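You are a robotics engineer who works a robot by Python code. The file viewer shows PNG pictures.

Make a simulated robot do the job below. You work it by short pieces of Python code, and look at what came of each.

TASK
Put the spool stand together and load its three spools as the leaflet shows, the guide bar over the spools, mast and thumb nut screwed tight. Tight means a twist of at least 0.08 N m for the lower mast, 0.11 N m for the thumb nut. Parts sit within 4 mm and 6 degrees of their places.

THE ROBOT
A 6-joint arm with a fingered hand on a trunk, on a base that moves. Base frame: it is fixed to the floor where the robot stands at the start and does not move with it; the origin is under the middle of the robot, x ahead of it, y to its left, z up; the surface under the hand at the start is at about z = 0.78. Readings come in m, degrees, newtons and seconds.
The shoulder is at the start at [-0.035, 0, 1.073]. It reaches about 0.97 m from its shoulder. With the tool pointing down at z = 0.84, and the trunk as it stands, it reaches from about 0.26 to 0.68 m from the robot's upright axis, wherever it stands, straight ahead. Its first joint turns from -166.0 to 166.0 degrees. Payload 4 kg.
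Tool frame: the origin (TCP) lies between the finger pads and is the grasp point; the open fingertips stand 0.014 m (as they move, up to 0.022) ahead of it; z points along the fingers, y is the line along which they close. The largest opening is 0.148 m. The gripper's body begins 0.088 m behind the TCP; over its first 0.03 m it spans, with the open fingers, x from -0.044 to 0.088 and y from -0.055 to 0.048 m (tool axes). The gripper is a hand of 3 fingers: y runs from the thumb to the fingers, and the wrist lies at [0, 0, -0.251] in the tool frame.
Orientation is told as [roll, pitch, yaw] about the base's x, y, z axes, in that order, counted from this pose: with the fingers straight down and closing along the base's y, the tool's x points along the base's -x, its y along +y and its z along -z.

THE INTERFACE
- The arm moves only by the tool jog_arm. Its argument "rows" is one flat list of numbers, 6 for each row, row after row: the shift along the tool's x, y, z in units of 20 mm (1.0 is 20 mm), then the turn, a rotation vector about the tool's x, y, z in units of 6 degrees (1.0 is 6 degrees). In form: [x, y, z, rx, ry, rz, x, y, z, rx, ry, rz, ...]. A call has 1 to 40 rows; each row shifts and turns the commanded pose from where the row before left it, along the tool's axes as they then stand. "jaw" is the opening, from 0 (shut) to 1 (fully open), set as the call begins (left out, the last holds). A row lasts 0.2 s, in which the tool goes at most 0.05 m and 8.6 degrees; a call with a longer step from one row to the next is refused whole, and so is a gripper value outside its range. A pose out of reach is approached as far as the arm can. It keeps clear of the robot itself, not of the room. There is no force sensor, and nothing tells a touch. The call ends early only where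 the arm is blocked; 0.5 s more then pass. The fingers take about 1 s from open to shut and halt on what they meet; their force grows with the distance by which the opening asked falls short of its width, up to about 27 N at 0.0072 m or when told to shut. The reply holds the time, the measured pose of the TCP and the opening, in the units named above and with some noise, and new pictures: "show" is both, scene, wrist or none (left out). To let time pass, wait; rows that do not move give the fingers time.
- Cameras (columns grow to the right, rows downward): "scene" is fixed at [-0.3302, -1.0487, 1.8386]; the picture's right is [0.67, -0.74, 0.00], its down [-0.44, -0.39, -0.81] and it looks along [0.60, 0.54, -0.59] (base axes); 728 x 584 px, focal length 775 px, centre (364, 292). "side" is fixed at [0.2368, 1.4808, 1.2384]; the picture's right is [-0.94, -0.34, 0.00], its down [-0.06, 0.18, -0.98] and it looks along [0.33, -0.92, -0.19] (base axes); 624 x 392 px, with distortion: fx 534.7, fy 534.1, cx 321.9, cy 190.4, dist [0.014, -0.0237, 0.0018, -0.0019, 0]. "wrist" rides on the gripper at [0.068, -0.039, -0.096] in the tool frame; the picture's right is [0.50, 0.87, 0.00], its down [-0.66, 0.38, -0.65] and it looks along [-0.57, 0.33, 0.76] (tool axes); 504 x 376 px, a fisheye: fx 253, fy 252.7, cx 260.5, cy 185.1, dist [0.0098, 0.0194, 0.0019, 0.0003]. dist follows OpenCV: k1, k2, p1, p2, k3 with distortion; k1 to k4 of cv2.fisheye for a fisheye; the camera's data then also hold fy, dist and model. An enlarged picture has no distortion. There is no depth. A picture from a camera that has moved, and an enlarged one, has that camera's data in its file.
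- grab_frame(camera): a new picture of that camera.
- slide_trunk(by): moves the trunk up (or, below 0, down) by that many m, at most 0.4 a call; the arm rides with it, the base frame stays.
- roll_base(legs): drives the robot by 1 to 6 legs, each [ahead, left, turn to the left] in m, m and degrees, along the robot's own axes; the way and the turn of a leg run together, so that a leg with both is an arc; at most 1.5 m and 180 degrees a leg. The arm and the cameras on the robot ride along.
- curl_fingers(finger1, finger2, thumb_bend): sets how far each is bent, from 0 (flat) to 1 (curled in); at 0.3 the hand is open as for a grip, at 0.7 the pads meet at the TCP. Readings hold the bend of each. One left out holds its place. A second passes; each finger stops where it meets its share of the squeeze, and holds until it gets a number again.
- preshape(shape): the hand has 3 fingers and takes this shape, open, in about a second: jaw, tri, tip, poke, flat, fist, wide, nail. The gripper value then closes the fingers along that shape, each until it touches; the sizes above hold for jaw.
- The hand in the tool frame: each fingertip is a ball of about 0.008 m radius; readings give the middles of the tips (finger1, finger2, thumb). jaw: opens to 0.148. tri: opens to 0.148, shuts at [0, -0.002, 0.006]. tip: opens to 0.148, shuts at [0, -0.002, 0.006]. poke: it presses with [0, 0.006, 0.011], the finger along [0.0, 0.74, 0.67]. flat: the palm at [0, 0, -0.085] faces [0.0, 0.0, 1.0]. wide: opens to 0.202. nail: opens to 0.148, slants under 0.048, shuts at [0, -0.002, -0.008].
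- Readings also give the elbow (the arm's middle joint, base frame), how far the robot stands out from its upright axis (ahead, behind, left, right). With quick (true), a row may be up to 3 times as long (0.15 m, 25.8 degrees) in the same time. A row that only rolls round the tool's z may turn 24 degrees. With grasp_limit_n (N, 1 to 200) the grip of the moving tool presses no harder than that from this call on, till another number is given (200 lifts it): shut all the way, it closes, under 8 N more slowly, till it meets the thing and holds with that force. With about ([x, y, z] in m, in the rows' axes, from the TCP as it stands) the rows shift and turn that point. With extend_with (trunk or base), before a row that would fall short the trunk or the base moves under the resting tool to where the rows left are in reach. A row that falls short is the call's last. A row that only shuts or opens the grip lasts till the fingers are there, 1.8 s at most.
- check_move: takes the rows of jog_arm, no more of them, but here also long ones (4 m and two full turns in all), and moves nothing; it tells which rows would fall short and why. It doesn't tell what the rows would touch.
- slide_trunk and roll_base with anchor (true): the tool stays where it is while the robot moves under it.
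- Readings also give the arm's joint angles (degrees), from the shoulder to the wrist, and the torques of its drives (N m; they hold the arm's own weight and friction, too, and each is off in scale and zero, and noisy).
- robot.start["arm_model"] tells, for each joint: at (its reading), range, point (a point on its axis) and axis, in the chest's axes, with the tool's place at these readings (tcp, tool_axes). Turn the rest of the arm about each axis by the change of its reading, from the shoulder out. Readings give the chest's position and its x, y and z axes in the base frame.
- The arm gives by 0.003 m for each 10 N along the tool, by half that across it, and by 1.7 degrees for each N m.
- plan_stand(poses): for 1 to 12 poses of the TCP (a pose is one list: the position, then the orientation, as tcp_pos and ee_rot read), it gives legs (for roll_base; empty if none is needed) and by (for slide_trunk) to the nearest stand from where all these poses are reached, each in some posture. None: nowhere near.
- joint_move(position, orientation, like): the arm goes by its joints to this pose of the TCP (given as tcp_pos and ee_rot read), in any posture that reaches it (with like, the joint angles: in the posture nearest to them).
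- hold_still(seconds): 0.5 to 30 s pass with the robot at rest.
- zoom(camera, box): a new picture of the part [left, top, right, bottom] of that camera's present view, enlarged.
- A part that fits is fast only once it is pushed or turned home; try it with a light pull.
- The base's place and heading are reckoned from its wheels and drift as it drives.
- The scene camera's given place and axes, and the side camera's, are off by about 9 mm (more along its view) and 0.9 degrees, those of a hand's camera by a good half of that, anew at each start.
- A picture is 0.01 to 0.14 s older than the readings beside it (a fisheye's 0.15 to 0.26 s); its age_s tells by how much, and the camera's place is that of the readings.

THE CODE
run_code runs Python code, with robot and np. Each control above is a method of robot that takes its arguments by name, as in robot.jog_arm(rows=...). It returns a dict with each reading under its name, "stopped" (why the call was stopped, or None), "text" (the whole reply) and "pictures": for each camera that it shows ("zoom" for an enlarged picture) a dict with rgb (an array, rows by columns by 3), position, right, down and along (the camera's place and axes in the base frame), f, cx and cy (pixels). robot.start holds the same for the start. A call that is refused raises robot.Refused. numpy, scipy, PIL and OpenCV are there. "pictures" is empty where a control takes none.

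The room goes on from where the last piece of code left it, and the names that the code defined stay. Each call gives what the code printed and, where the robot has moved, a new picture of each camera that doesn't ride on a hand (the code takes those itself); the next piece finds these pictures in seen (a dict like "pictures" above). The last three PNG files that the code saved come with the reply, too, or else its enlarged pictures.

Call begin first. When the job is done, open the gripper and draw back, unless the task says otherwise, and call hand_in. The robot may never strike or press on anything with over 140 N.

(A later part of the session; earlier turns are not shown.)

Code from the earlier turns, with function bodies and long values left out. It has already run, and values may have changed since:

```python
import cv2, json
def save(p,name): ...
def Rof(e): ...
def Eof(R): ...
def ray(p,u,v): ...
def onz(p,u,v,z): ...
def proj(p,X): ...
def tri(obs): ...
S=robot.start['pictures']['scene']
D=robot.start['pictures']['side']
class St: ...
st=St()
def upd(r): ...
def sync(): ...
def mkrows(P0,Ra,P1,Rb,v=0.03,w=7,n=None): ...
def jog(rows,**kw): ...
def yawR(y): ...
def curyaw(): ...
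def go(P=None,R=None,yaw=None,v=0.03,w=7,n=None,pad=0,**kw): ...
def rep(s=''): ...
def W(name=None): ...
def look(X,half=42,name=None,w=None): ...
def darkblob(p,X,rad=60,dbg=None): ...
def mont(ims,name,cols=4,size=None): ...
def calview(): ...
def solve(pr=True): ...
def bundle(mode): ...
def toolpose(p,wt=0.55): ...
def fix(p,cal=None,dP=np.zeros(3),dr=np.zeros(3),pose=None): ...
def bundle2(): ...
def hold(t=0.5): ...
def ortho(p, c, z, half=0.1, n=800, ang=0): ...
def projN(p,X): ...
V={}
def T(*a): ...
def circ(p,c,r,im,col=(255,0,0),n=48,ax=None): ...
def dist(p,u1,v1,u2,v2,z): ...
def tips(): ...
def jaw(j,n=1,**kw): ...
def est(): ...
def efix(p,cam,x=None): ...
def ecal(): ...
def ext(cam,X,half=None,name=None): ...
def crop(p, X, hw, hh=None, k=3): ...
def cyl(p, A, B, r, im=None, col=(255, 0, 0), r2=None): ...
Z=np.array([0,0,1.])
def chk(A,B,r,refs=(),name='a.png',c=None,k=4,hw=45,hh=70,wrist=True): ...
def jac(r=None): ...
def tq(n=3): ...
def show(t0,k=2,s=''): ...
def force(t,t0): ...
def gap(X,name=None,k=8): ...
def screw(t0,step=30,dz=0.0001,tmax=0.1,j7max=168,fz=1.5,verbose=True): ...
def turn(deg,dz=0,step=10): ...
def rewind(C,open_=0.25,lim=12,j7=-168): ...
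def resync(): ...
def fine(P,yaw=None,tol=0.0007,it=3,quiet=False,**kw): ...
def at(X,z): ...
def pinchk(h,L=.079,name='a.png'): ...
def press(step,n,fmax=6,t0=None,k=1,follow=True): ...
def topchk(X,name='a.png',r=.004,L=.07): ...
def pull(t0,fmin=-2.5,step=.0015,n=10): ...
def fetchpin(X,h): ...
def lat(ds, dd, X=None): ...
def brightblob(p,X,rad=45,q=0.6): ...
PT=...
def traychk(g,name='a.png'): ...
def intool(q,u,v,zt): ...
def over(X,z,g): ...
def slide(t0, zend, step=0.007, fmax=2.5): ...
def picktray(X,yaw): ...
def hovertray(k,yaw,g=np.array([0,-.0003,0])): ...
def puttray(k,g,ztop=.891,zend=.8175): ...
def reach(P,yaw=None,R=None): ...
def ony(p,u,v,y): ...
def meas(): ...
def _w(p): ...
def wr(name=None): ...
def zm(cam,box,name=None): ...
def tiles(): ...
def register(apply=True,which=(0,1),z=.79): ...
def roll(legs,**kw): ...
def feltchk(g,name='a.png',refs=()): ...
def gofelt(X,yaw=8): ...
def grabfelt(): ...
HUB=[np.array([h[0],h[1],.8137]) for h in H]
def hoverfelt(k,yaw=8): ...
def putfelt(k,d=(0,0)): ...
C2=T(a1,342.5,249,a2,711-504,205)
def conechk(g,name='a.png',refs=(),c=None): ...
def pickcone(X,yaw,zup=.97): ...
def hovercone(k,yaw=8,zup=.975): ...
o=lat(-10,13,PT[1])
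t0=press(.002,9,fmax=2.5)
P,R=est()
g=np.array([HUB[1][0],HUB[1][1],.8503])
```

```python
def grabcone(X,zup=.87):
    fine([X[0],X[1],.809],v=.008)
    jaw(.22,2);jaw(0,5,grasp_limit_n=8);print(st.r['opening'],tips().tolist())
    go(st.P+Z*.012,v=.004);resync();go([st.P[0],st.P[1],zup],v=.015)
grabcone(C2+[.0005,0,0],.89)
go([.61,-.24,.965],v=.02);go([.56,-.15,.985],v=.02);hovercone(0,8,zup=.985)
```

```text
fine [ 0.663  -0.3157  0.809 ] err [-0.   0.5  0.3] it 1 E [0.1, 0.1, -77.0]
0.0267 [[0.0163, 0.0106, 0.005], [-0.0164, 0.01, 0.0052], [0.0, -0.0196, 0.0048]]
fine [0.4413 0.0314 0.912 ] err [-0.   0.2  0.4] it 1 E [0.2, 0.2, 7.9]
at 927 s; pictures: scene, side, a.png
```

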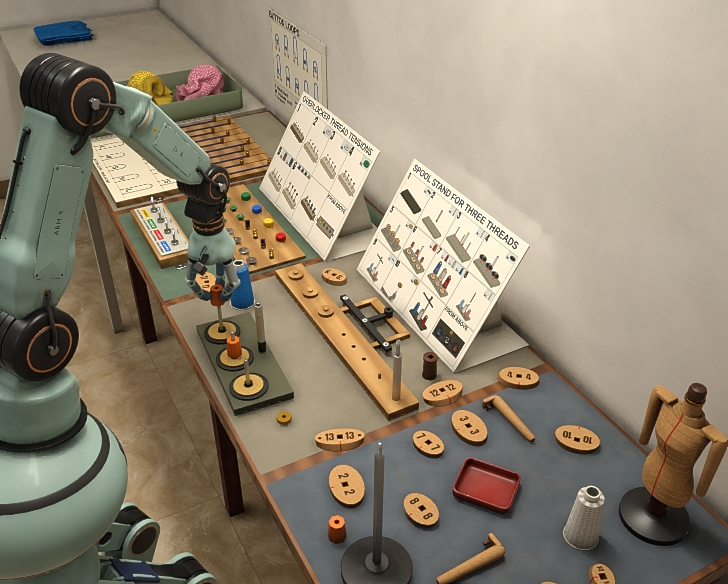

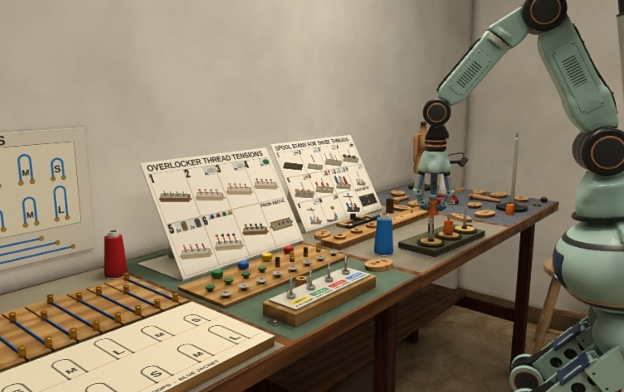

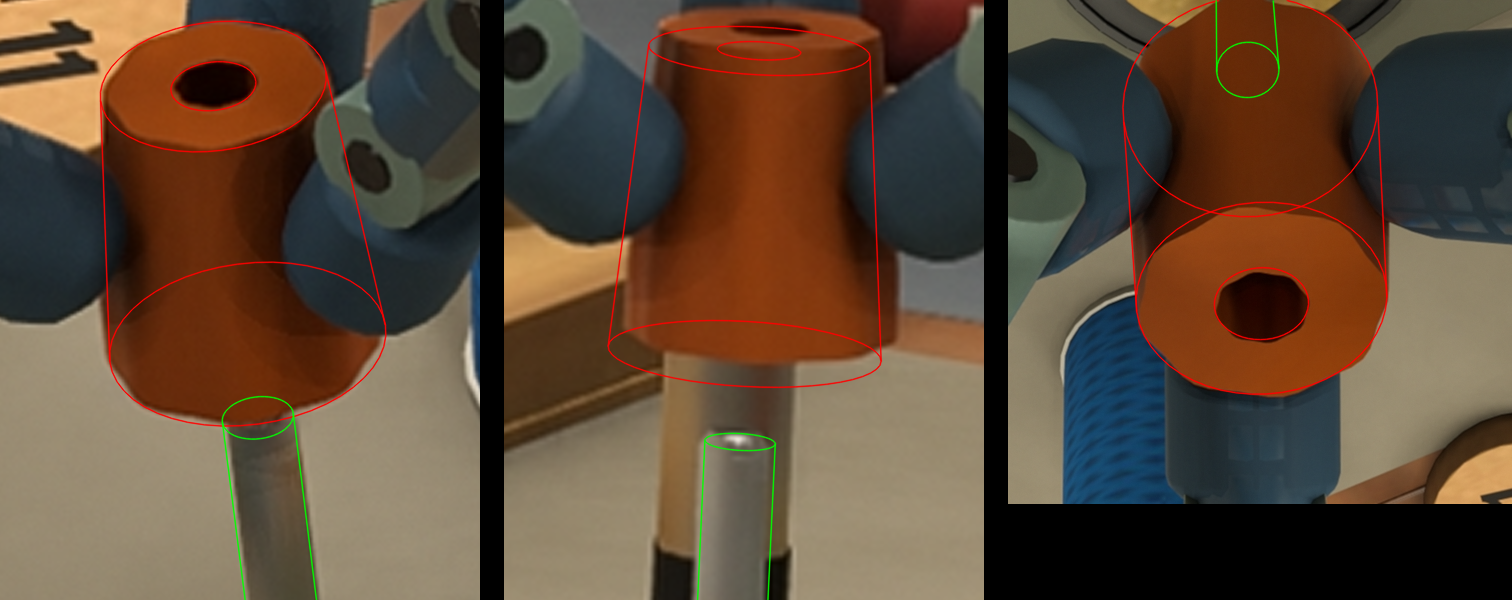

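```python
def putcone(k,o):
    go(st.P-o-Z*.004);hold()
    t0=press(.002,9,fmax=2.5)
    if est()[0][2]>.894: raise RuntimeError('not on')
    slide(t0,.842)
    go(st.P+Z*.001);jaw(.29,4);resync();go(st.P+Z*.06,v=.015);hold()
    g=np.array([HUB[k][0],HUB[k][1],.8503]);conechk(g,'b.png',refs=[(HUB[k],HUB[k]-Z*.006,.008)])
    go([st.P[0],st.P[1],.975])
putcone(0,lat(-3,16,PT[0])*.85)
Sc=efix(S,'scene');Dc=efix(D,'side')
C3=onz(Sc,336.5,520.5,.8155);POLE=T(Sc,380,443,Dc,517,135);print(C3,onz(Sc,377,562,.795),POLE-C3)
WH=onz(Sc,592,491,.875);print('white',WH,T(Sc,592,491,Dc,445,169),'mann',onz(Sc,655,515,.79))
```

```text
offset mm [-1.6006 -1.6682]
cmd z 0.9056 P [0.4424 0.0327 0.9056] lag -0.0 F [-0. -0. -0.] op 0.026
cmd z 0.9036 P [0.4414 0.0338 0.9037] lag 0.0 F [ 0.1  0.  -0.2] op 0.0263
cmd z 0.9016 P [0.4415 0.0353 0.9019] lag 0.3 F [ 0.  -0.1 -0.4] op 0.0262
cmd z 0.8996 P [0.4411 0.0324 0.8992] lag -0.4 F [ 0.1  0.  -0.3] op 0.0262
cmd z 0.8976 P [0.4413 0.0337 0.8971] lag -0.6 F [ 0.3  0.1 -0.4] op 0.0262
cmd z 0.8956 P [0.4421 0.0341 0.8964] lag 0.8 F [ 0.2  0.1 -0.3] op 0.025
cmd z 0.8936 P [0.4426 0.0338 0.8942] lag 0.6 F [ 0.2 -0.  -0.3] op 0.0252
cmd z 0.8916 P [0.4421 0.0334 0.8921] lag 0.5 F [ 0.1  0.1 -0.4] op 0.0252
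cmd z 0.8896 P [0.4412 0.034  0.8897] lag 0.1 F [ 0.2  0.  -0.2] op 0.0259
z 0.8827 F [ 0.4 -0.2 -0.9] dF [ 0.1  0.1 -0.6] 0.0262
z 0.8755 F [ 0.3 -0.  -0.4] dF [-0.1  0.1  0.5] 0.0262
z 0.8680 F [ 0.7  0.3 -1.2] dF [ 0.4  0.3 -0.8] 0.0264
z 0.8623 F [ 0.6  0.  -0.8] dF [-0.1 -0.2  0.5] 0.0264
z 0.8547 F [ 1.   0.1 -1.8] dF [ 0.3  0.  -0.9] 0.0264
z 0.8473 F [ 0.7 -0.1 -1.2] dF [-0.3 -0.1  0.6] 0.026
z 0.8463 F [ 1.  -0.  -1.2] dF [0.3 0.  0. ] 0.0265
z 0.8451 F [ 1.1  0.1 -1.7] dF [ 0.1  0.1 -0.5] 0.0265
z 0.8439 F [ 1.1 -0.1 -1.4] dF [-0.  -0.2  0.3] 0.0265
z 0.8425 F [ 0.8 -0.1 -1.2] dF [-0.4 -0.1  0.2] 0.0265
z 0.8422 F [ 0.9 -0.1  1. ] dF [0.1 0.  2.2] 0.0269
[ 0.2387 -0.5742  1.0555] [[-1.2, 1.7], [-0.7, -0.5]]
[ 0.2415 -0.4875  0.8155] [ 0.2375 -0.5768  0.795 ] [-0.0028 -0.0867  0.24  ]
[ 0.5099 -0.7829  0.8806] [[-0.3, 0.4], [-0.1, -0.1]]
white [ 0.5158 -0.7813  0.875 ] [ 0.5099 -0.7829  0.8806] mann [ 0.6135 -0.861   0.79  ]
at 956 s; pictures: scene, side, b.png
```

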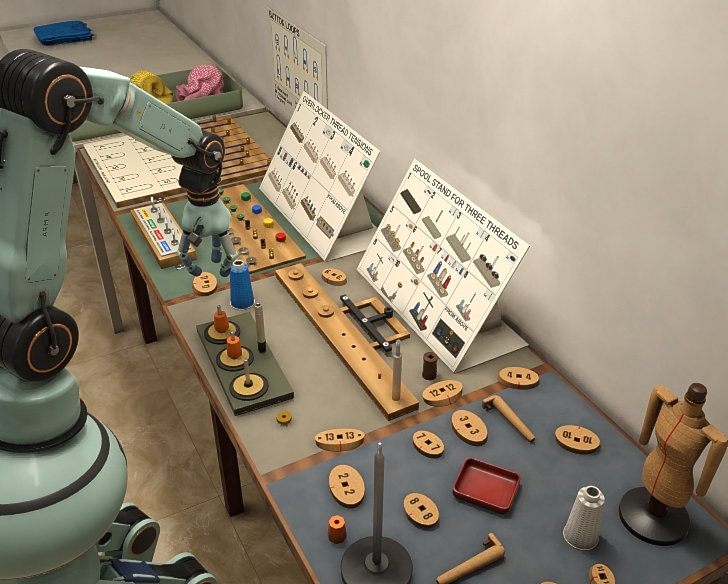

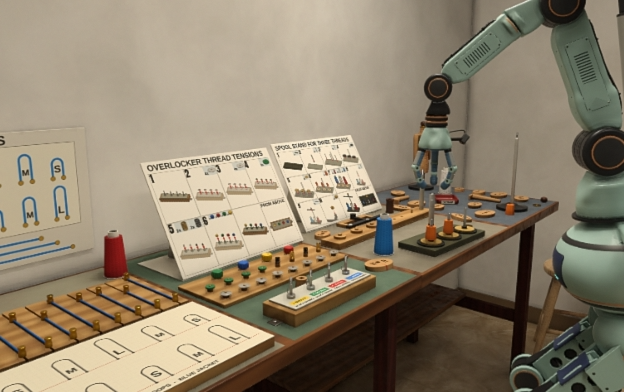

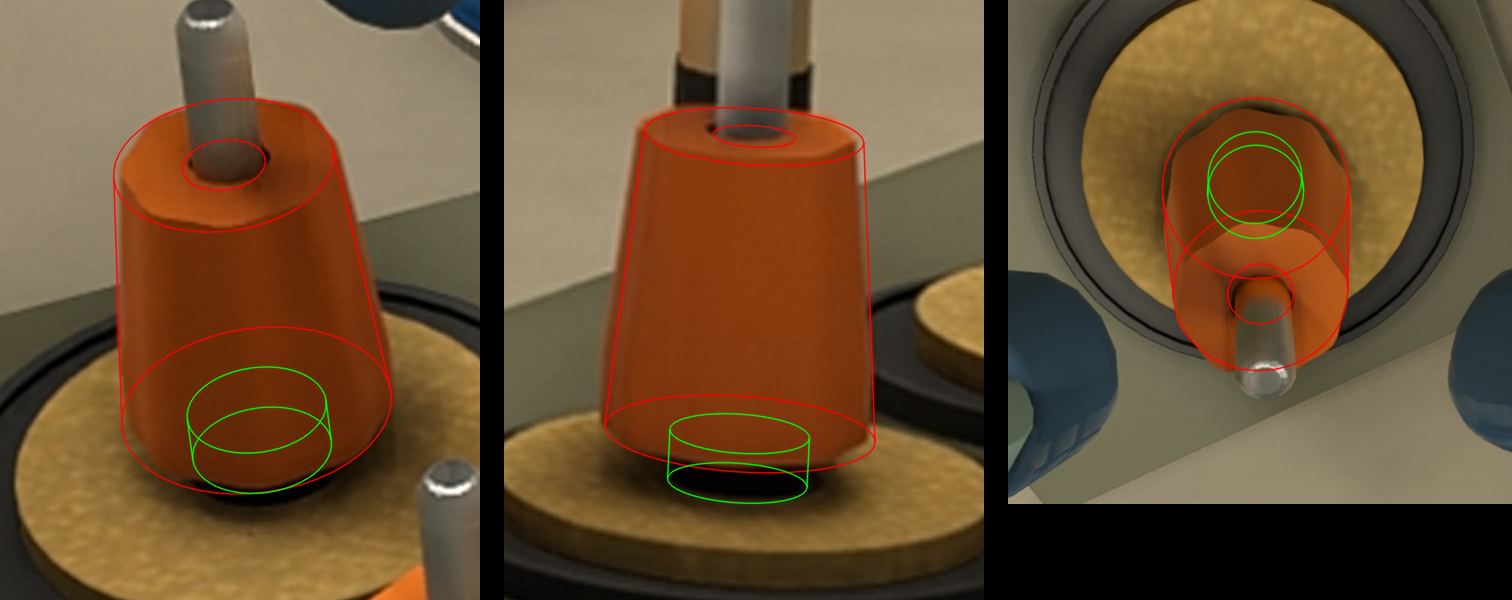

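```python
go([.33,-.28,.975],yaw=-62);go([.26,-.43,.93]);hold();c1_=look(C3,42);rep()
go([C3[0],C3[1]+.015,.90],v=.015);hold();c2_=look(C3,42);mont([c1_,c2_,W()],'a.png')
zm('side',[450,60,610,230],'b.png')
```

```text
P [ 0.2586 -0.4293  0.9296] E [0.2, 0.2, -62.1] err mm [-1.4  0.7 -0.4] deg [-0.2  0.2  0.1] op 0.043 tq [3.41, -15.41, -0.74, -4.62, -0.04, -0.04, -0.01] j [63.4, 20.6, 0.0, 109.5, 12.3, 46.3, -99.6]
at 963 s; pictures: scene, side, a.png, b.png
```

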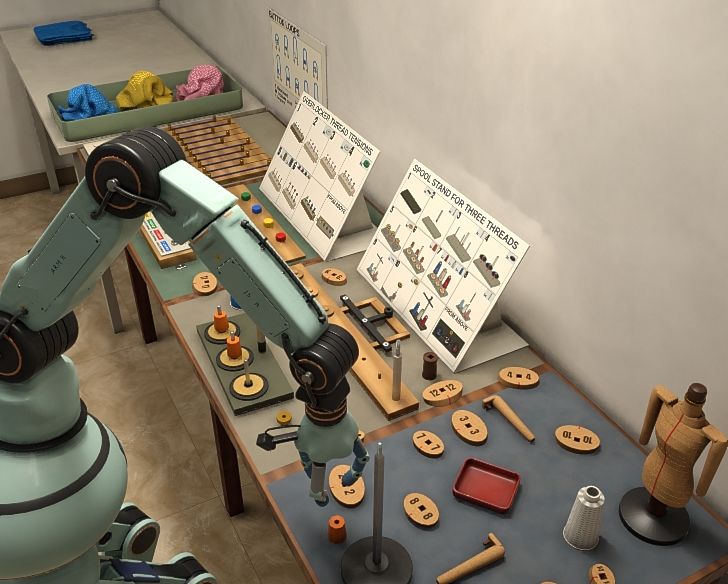

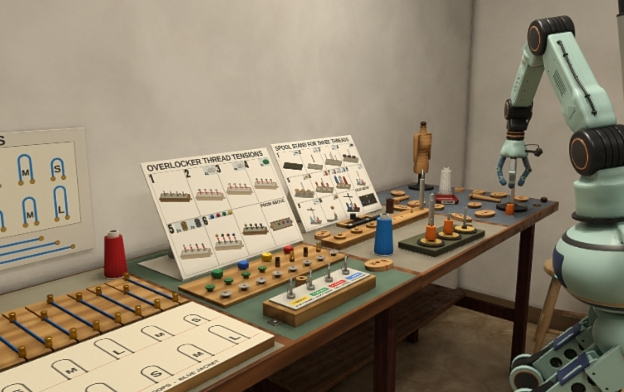

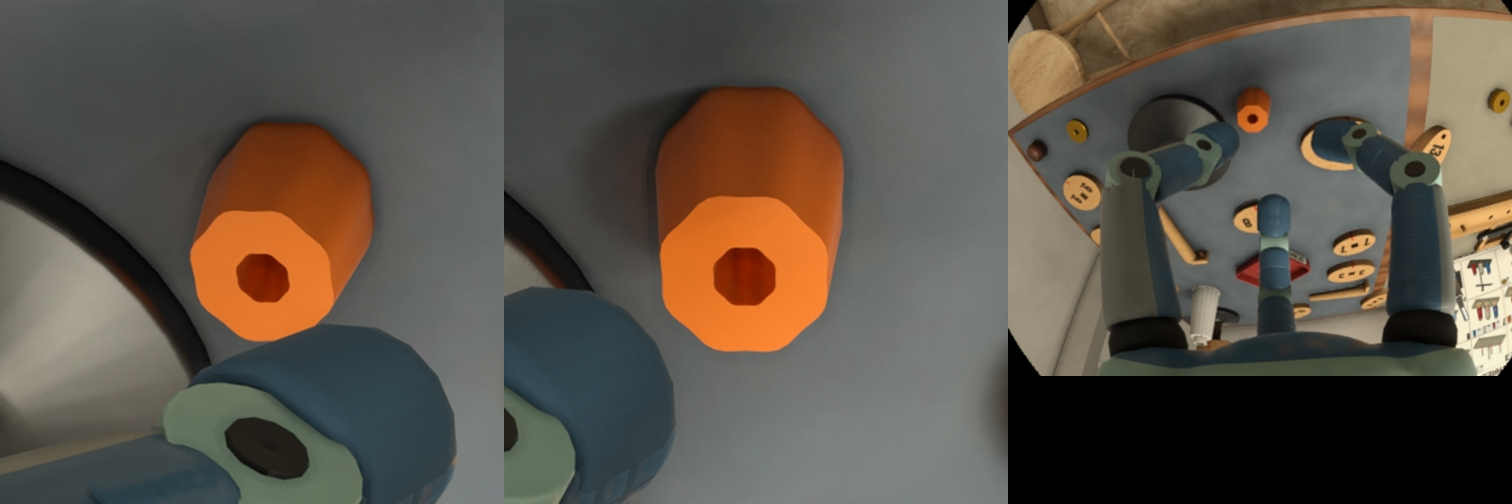

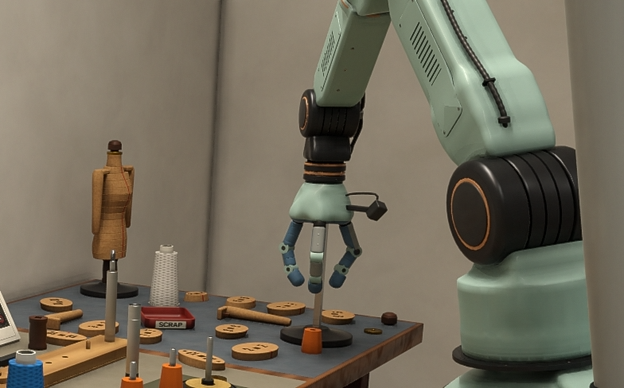

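```python
C3=(onz(c1_,263,278,.8155)+onz(c2_,744.5-504,276.5,.8155))/2;print(C3,onz(c1_,263,278,.8155))
zm('wrist',[40,100,100,160],'c.png')
go([C3[0],C3[1],.86],v=.01);fine([C3[0],C3[1],.84],v=.01,quiet=True)
grabcone(C3,.87)
go([.27,-.42,.92],v=.015);go([.33,-.28,.975],v=.02);hovercone(2,8)
```

```text
[ 0.2412 -0.4899  0.8155] [ 0.2411 -0.4895  0.8155]
fine [ 0.2412 -0.4899  0.809 ] err [-0.1 -0.1  0. ] it 1 E [0.2, 0.2, -62.1]
0.0243 [[0.0168, 0.0097, 0.0062], [-0.0173, 0.01, 0.0049], [-0.0005, -0.0187, 0.0054]]
fine [ 0.3663 -0.137   0.912 ] err [-0.4 -0.  -0.3] it 1 E [0.1, -0.1, 7.8]
at 985 s; pictures: scene, side, c.png, a.png
```

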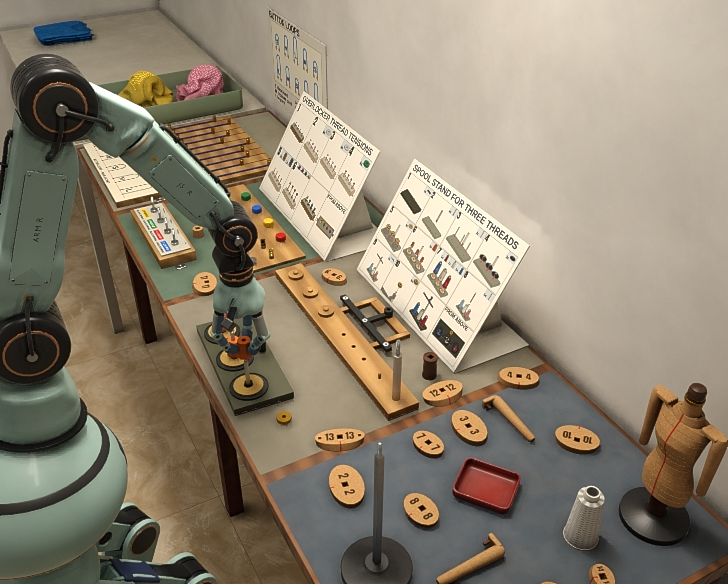

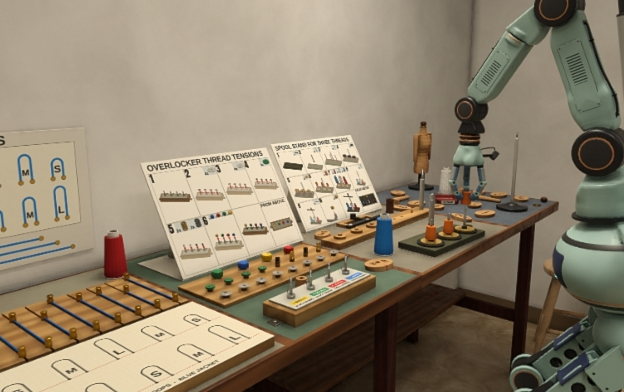

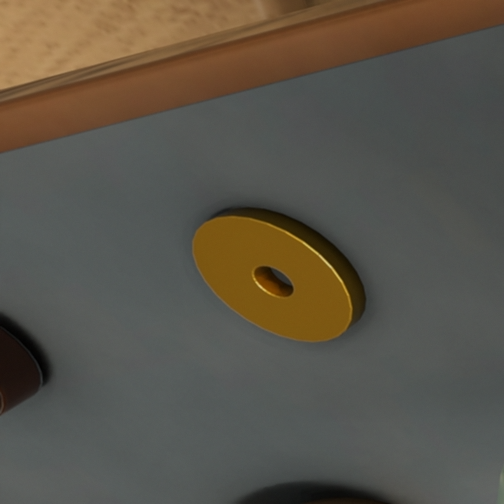

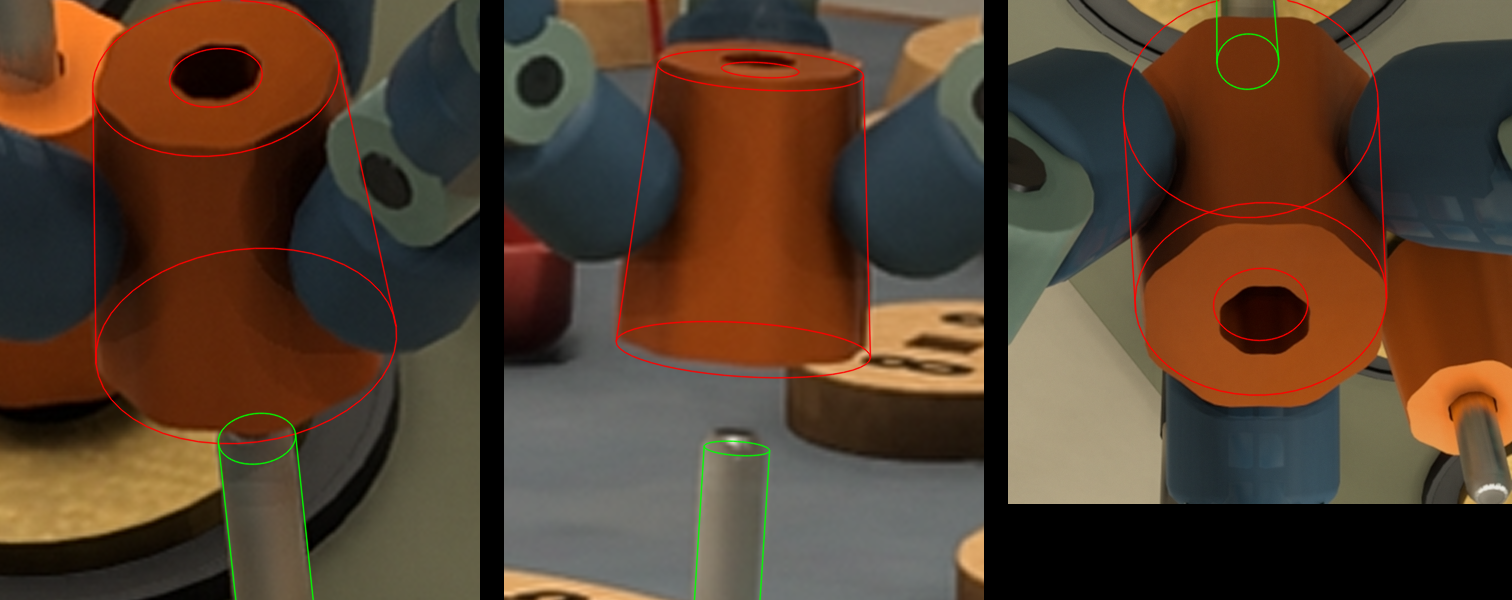

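```python
putcone(2,lat(-3,0,PT[2]))
BL=T(Sc,240,262,Dc,384.5,216);
go([.45,0,.99]);go([BL[0]-.01,BL[1],.97],yaw=-52,jaw=1);hold();s1=look(BL-Z*.02,60)
go([BL[0]-.01,BL[1],.97],yaw=30);hold();s2=look(BL-Z*.02,60)
s3=crop(ext('side',BL-Z*.05),BL-Z*.05,80,125,k=3);mont([s1,s2,s3],'a.png')
```

```text
offset mm [-0.0359  0.4589]
cmd z 0.9063 P [ 0.3671 -0.1365  0.9058] lag -0.5 F [-0. -0. -0.] op 0.0239
cmd z 0.9043 P [ 0.3667 -0.1374  0.9035] lag -0.8 F [ 0.1 -0.1 -0.3] op 0.0239
cmd z 0.9023 P [ 0.3672 -0.1361  0.9017] lag -0.6 F [0.1 0.2 0.1] op 0.0239
cmd z 0.9003 P [ 0.3672 -0.1371  0.8998] lag -0.4 F [ 0.2  0.1 -0.1] op 0.0239
cmd z 0.8983 P [ 0.3674 -0.1362  0.8981] lag -0.1 F [ 0.2  0.  -0.4] op 0.0239
cmd z 0.8963 P [ 0.368  -0.1368  0.8952] lag -1.1 F [ 0.1 -0.2 -0.1] op 0.0239
cmd z 0.8943 P [ 0.3676 -0.1368  0.8933] lag -1.0 F [ 0.3 -0.  -0.2] op 0.0236
cmd z 0.8923 P [ 0.3683 -0.1358  0.8909] lag -1.3 F [ 0.3 -0.1 -0.4] op 0.0236
cmd z 0.8903 P [ 0.3681 -0.1364  0.8891] lag -1.2 F [ 0.4  0.1 -0.3] op 0.0245
z 0.8822 F [ 0.6  0.1 -0.7] dF [ 0.3  0.  -0.5] 0.0245
z 0.8751 F [ 0.6  0.1 -1. ] dF [ 0.   0.  -0.2] 0.0245
z 0.8673 F [ 0.9 -0.2 -1.2] dF [ 0.2 -0.3 -0.2] 0.0245
z 0.8612 F [ 1.2  0.1 -1.3] dF [ 0.3  0.2 -0.1] 0.0238
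z 0.8542 F [ 1.1 -0.  -1.5] dF [-0.1 -0.1 -0. ] 0.025
z 0.8469 F [ 1.5  0.  -2.5] dF [ 0.4  0.  -0.8] 0.025
z 0.8458 F [ 1.4  0.1 -2.3] dF [-0.1  0.1  0.2] 0.025
z 0.8446 F [ 1.1  0.2 -2.1] dF [-0.4  0.1  0.1] 0.025
z 0.8424 F [ 1.2  0.2 -2. ] dF [0.1 0.  0.2] 0.025
z 0.8421 F [0.5 0.1 0.2] dF [-0.7 -0.1  2.2] 0.0247
[0.5602 0.101  0.8878] [[-0.7, 1.3], [-0.8, -0.9]]
at 1023 s; pictures: scene, side, b.png, a.png
```

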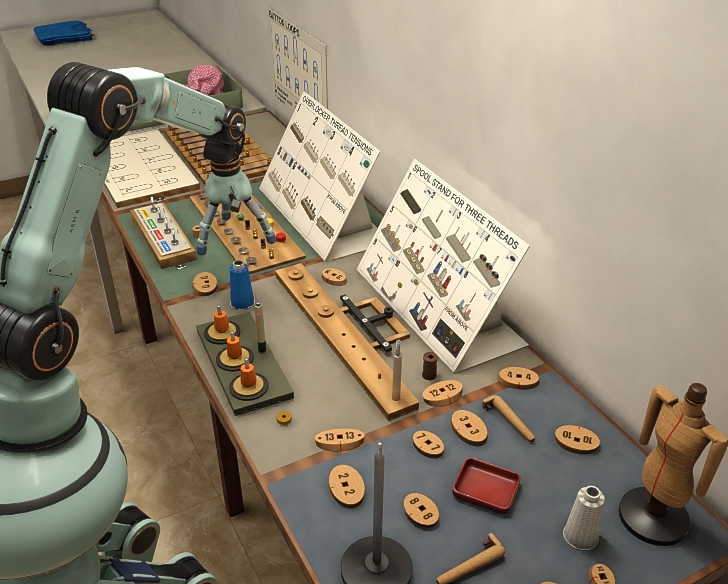

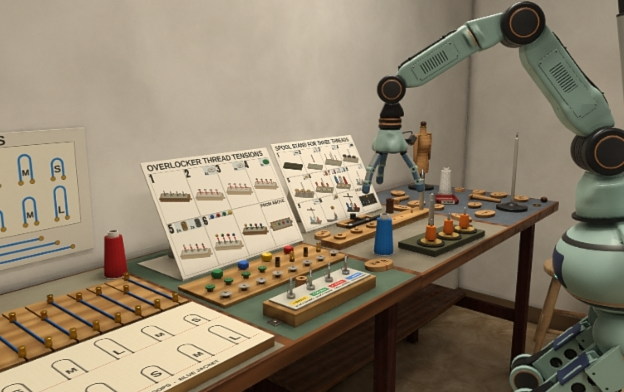

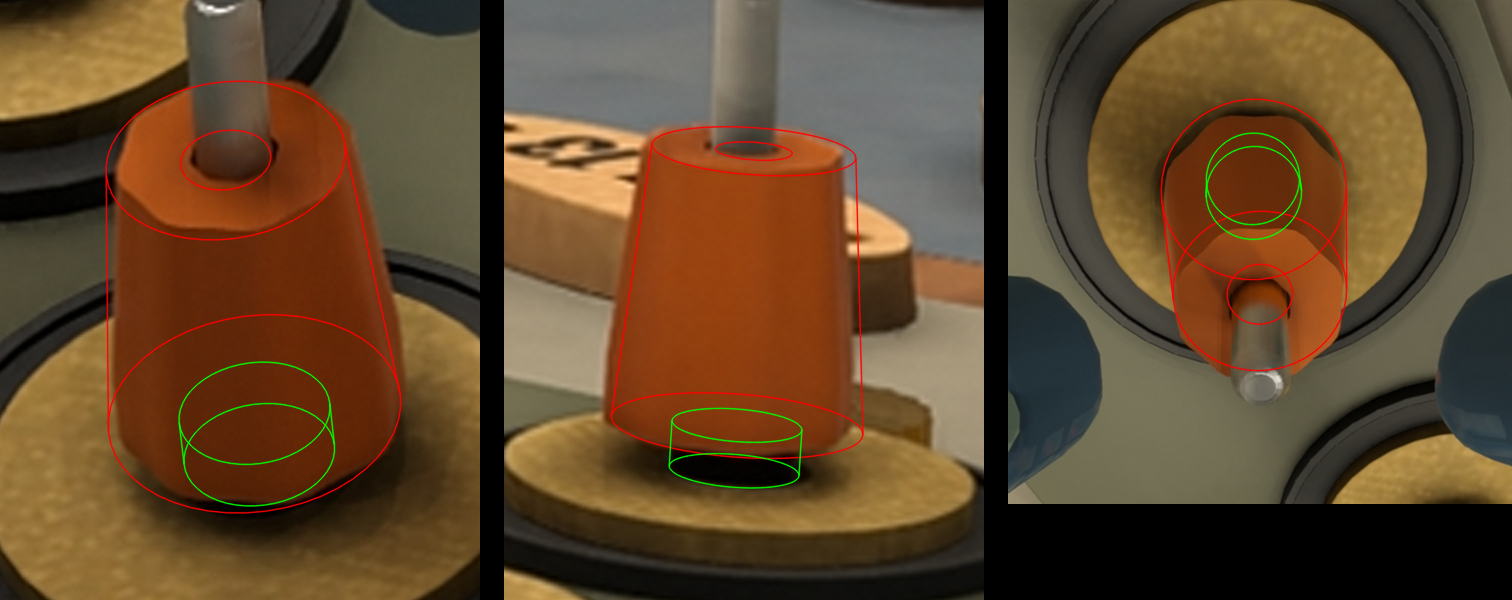

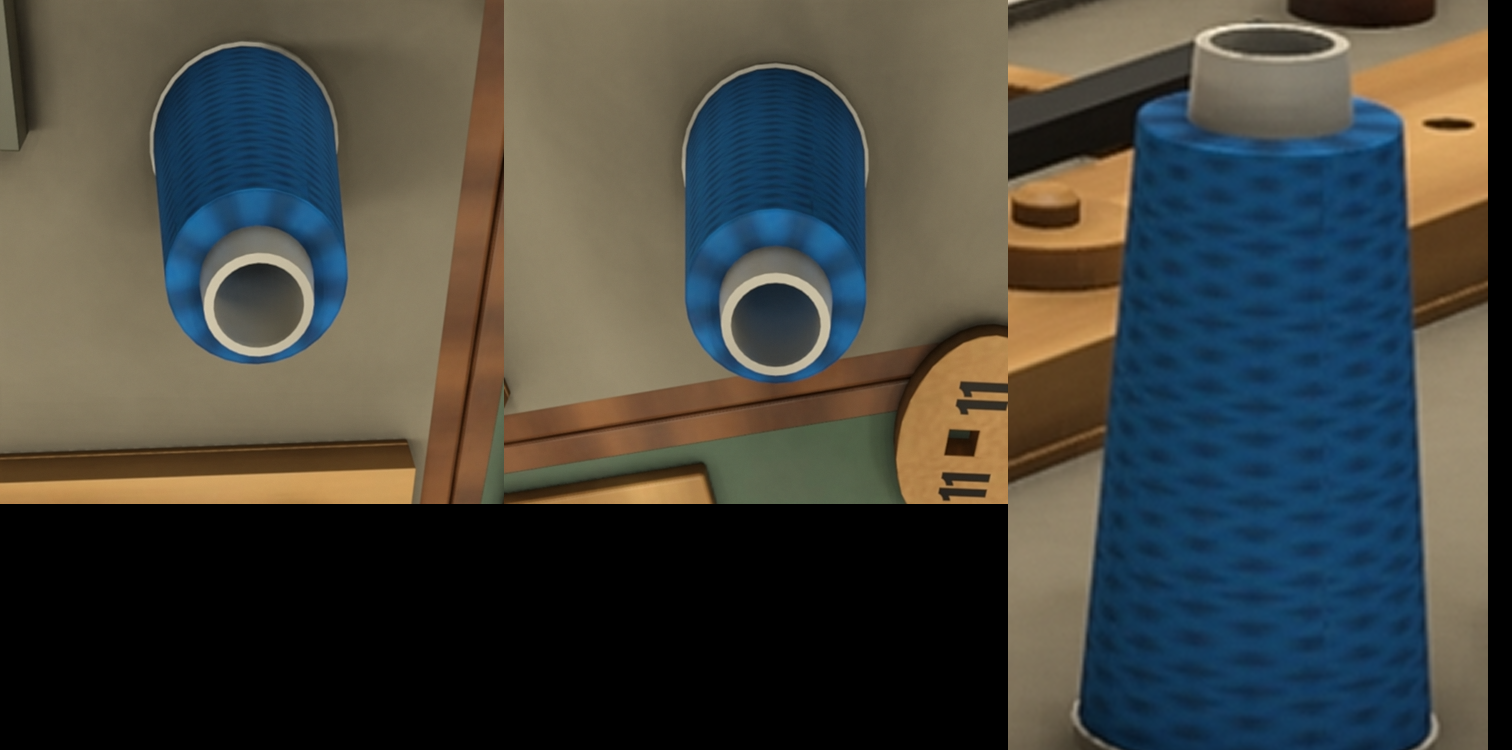

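```python
BL=T(s1,258.5,304.5,s2,776-504,324)
def spoolchk(g,name='a.png',refs=(),c=None,wrist=True):
    # g = centre of the neck's top
    ims=[];c=g-Z*.07 if c is None else c
    def dr(q):
        im=cyl(q,g,g-Z*.012,.012);cyl(q,g-Z*.012,g-Z*.108,.0202,im,r2=.027)
        for a_,b_,r_,r2 in refs: cyl(q,a_,b_,r_,im,col=(0,255,0),r2=r2)
        return im
    for cam in('scene','side'):
        q=crop(ext(cam,c),c,120 if cam=='scene' else 90,230 if cam=='scene' else 175,k=2);V['c_'+cam]=q;ims.append(dr(q))
    if wrist: q=look(g-Z*.03,75);V['c_w']=q;ims.append(dr(q))
    mont(ims,name)
def grabspool(X,zt=.888):
    fine([X[0],X[1],zt+.03],quiet=True);fine([X[0],X[1],zt-.024],v=.01)
    jaw(.33,2);jaw(0,5,grasp_limit_n=10);print(st.r['opening'],tips().tolist())
    go(st.P+Z*.012,v=.004);resync()
def hoverspool(k,yaw=8,zup=1.03):
    go([st.P[0],st.P[1],zup],v=.02);go([PT[k][0],PT[k][1],zup],yaw=yaw,v=.02);fine([HUB[k][0],HUB[k][1],.965],v=.015)
    P,R=est();g=np.array([HUB[k][0],HUB[k][1],P[2]+.024]);spoolchk(g,refs=[(HUB[k]+Z*.036,HUB[k],.0125,.0155)],c=g-Z*.09)
go([BL[0],BL[1],.95],yaw=20,jaw=.43);grabspool(BL);hoverspool(0)
```

```text
[0.5576 0.1036 0.8898] [[0.1, 0.1], [0.1, -0.1]]
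fine [0.5576 0.1036 0.864 ] err [ 0.1 -0.1  0.1] it 2 E [0.1, 0.1, 20.0]
0.0388 [[0.023, 0.014, 0.0059], [-0.0231, 0.0129, 0.006], [0.0, -0.0271, 0.0057]]
fine [0.4411 0.0318 0.965 ] err [0.2 0.1 0.4] it 1 E [0.1, 0.0, 7.9]
at 1040 s; pictures: scene, side, a.png
```

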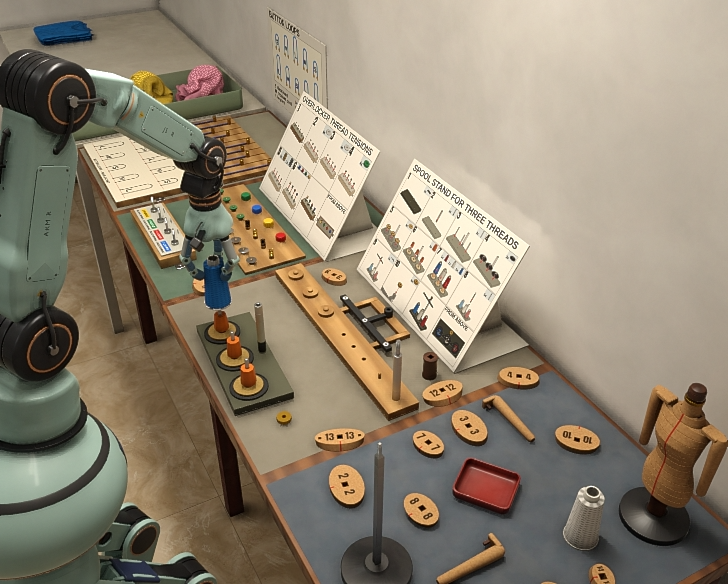

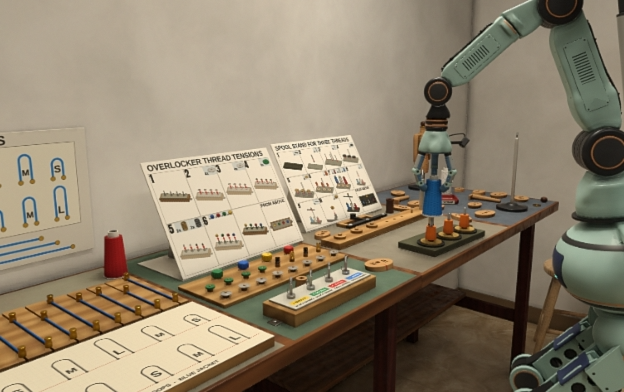

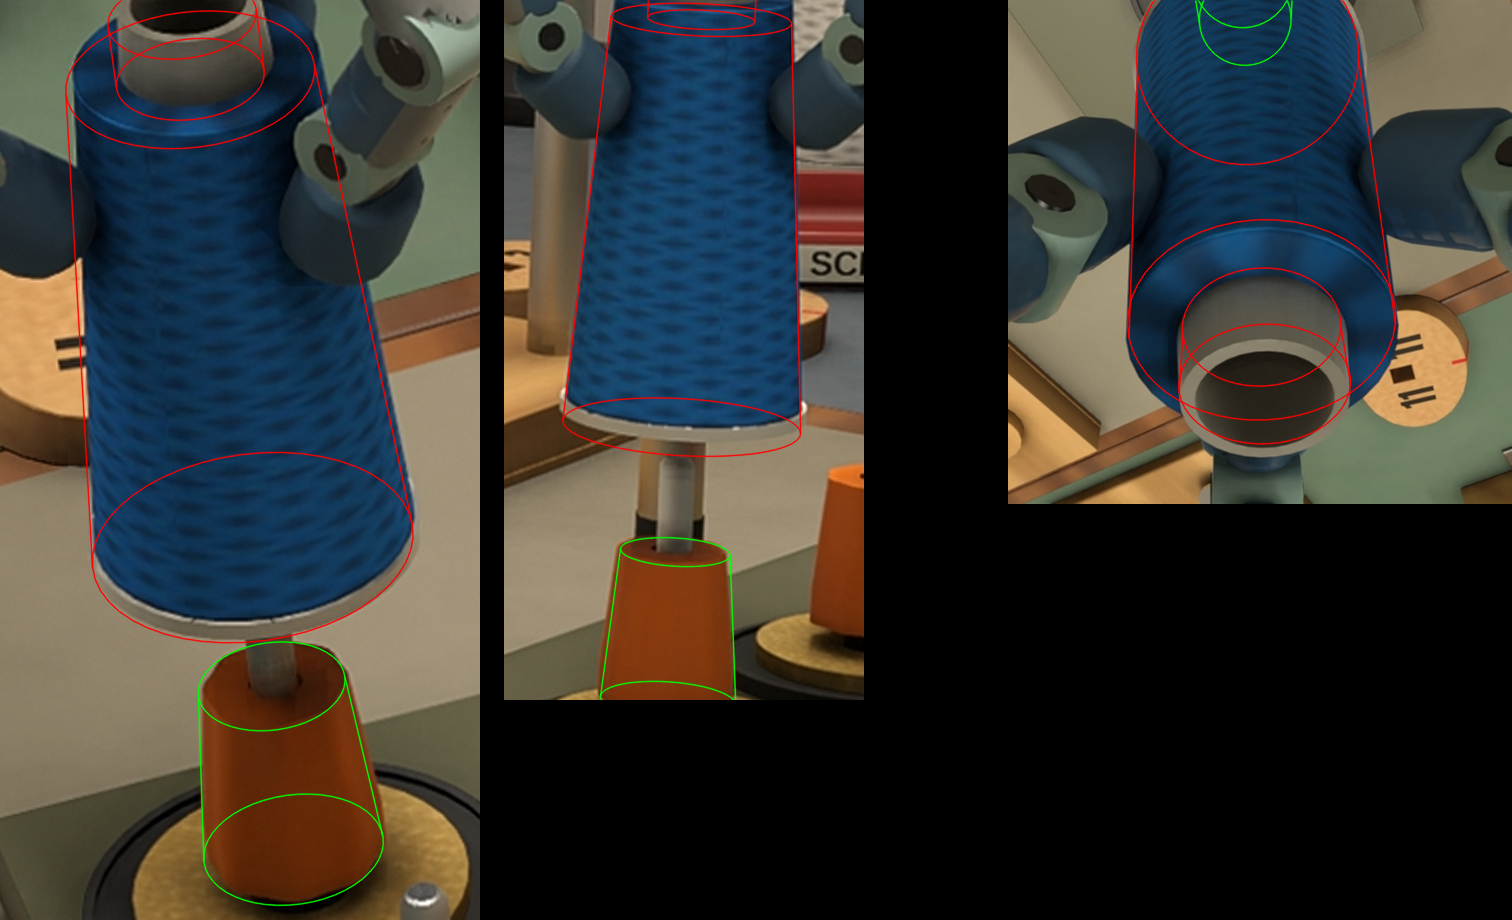

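```python
go(st.P+[.0004,0,-.015],v=.008);t0=tq(3)
slide(t0,.891)
g=np.array([HUB[0][0],HUB[0][1],.8085+.108]);spoolchk(g)
```

```text
z 0.9423 F [ 0.1 -0.  -0.2] dF [ 0.1 -0.  -0.2] 0.0388
z 0.9350 F [ 0.2 -0.1 -0. ] dF [ 0.1 -0.1  0.2] 0.0388
z 0.9292 F [ 0.4 -0.1 -0.2] dF [ 0.1  0.  -0.2] 0.0388
z 0.9214 F [ 0.4  0.  -0. ] dF [0.  0.1 0.2] 0.0388
z 0.9145 F [ 0.6 -0.  -0.7] dF [ 0.2 -0.1 -0.6] 0.0388
z 0.9077 F [ 0.6 -0.  -0.4] dF [0.1 0.  0.3] 0.0388
z 0.9004 F [ 0.7 -0.  -0.6] dF [ 0.1 -0.  -0.2] 0.0388
z 0.8999 F [ 0.7 -0.  -0.6] dF [ 0. -0.  0.] 0.0388
z 0.8974 F [ 0.7 -0.1 -0.4] dF [ 0.  -0.1  0.2] 0.0388
z 0.8957 F [ 0.7 -0.1 -0.3] dF [-0.  -0.   0.1] 0.0388
z 0.8946 F [ 0.9  0.1 -0.5] dF [ 0.1  0.2 -0.2] 0.0381
z 0.8932 F [ 0.9 -0.  -0.6] dF [ 0.  -0.1 -0.1] 0.0381
z 0.8914 F [ 0.8 -0.1  0.3] dF [-0.  -0.1  0.9] 0.0381
z 0.8911 F [0.6 0.1 3. ] dF [-0.2  0.2  2.7] 0.0379
at 1058 s; pictures: scene, side, a.png
```

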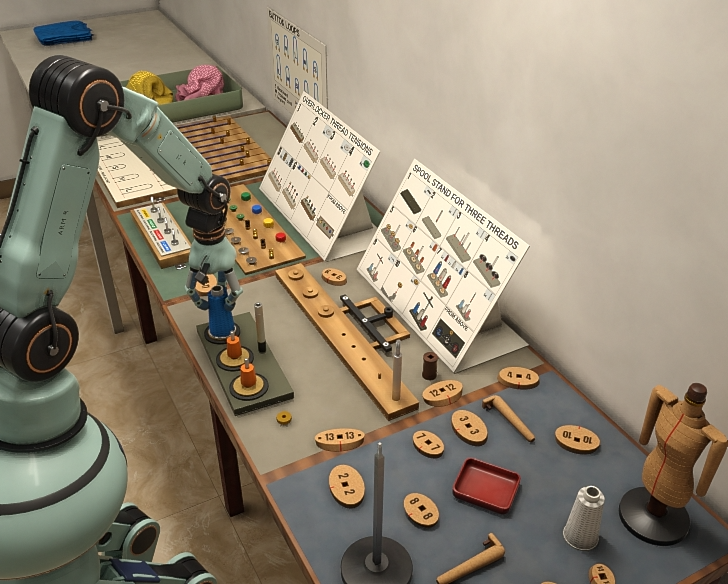

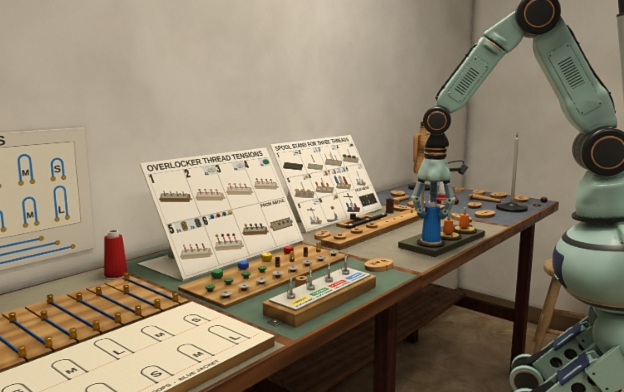

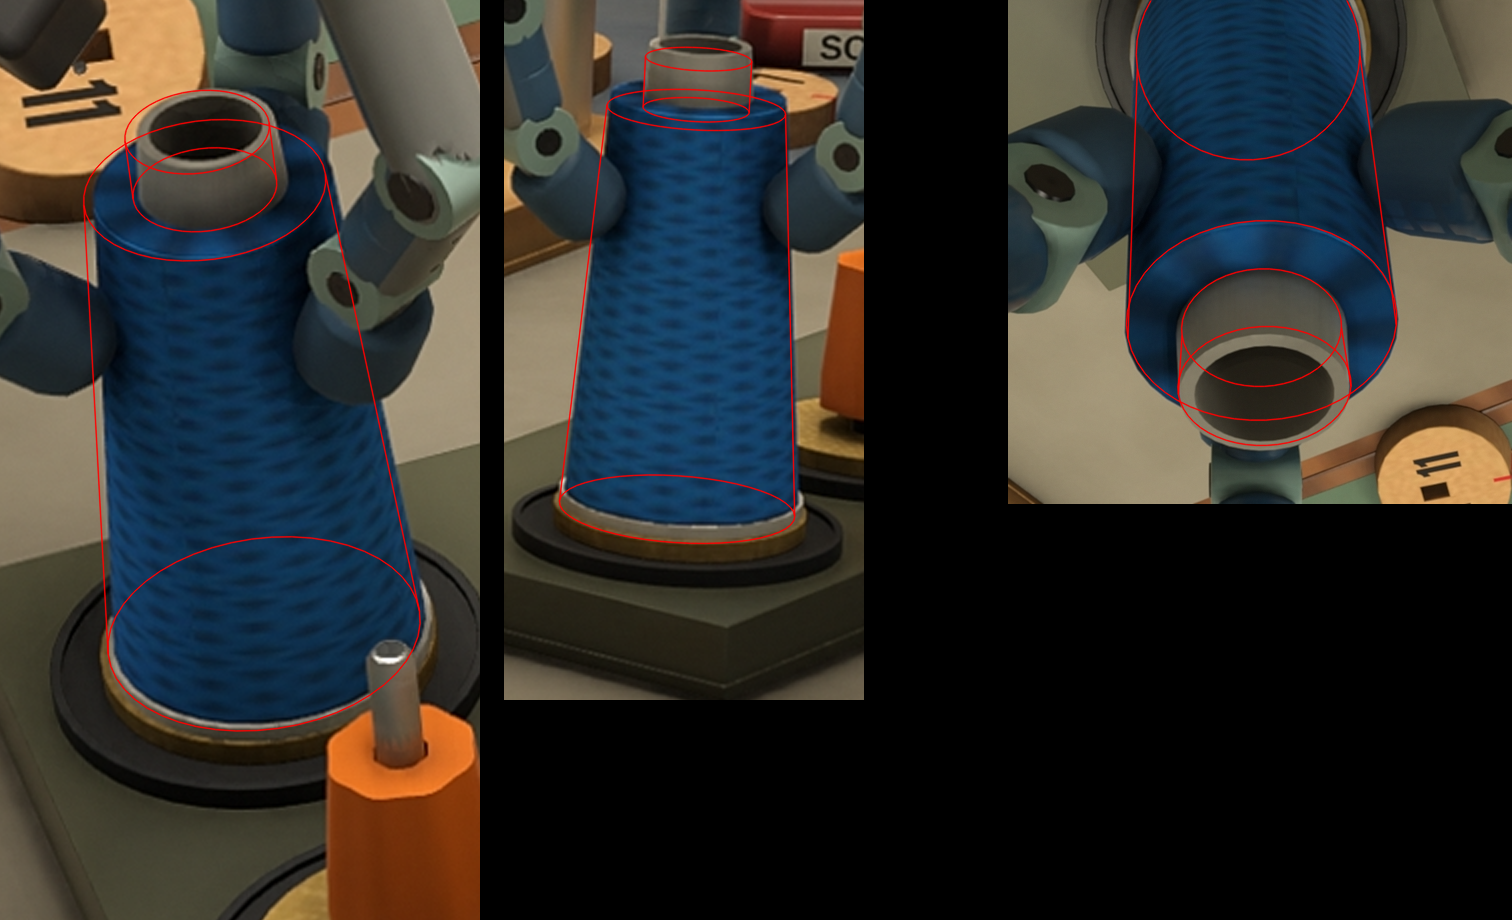

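```python
go(st.P+Z*.001);jaw(.40,4);resync();go(st.P+Z*.06,v=.012);go([st.P[0],st.P[1],1.02],jaw=1)
go([.33,-.15,1.08],yaw=-140);go([.22,-.33,1.15]);hold();rep();V['fl1']=W()
go([.22,-.33,1.15],yaw=-220);hold();V['fl2']=W()
go([.20,-.33,1.15],yaw=-300);hold();V['fl3']=W();rep()
mont([cv2.resize(V[k]['rgb'],None,fx=1.5,fy=1.5) for k in('fl1','fl2','fl3')],'a.png',cols=2)
```

```text
P [ 0.3342 -0.1426  1.079 ] E [-0.3, 0.3, -134.0] err mm [114.2 187.4 -71. ] deg [ 0.3  0.3 -6. ] op 0.147 tq [1.63, -6.25, -0.67, -5.88, 0.03, 0.03, -0.04] j [25.7, -15.2, 0.0, 122.7, 5.1, 63.9, 16.5]
 P [ 0.3321 -0.1432  1.0757] E [0.0, -0.3, 140.2] err mm [132.1 186.8 -74.3] deg [ -0.2  -0.2 -80.2] op 0.147 tq [1.5, -6.31, -0.64, -5.95, 0.04, -0.04, -0.04] j [25.5, -15.2, 0.0, 123.0, 4.7, 63.6, 102.5]
at 1072 s; pictures: scene, side, a.png
```

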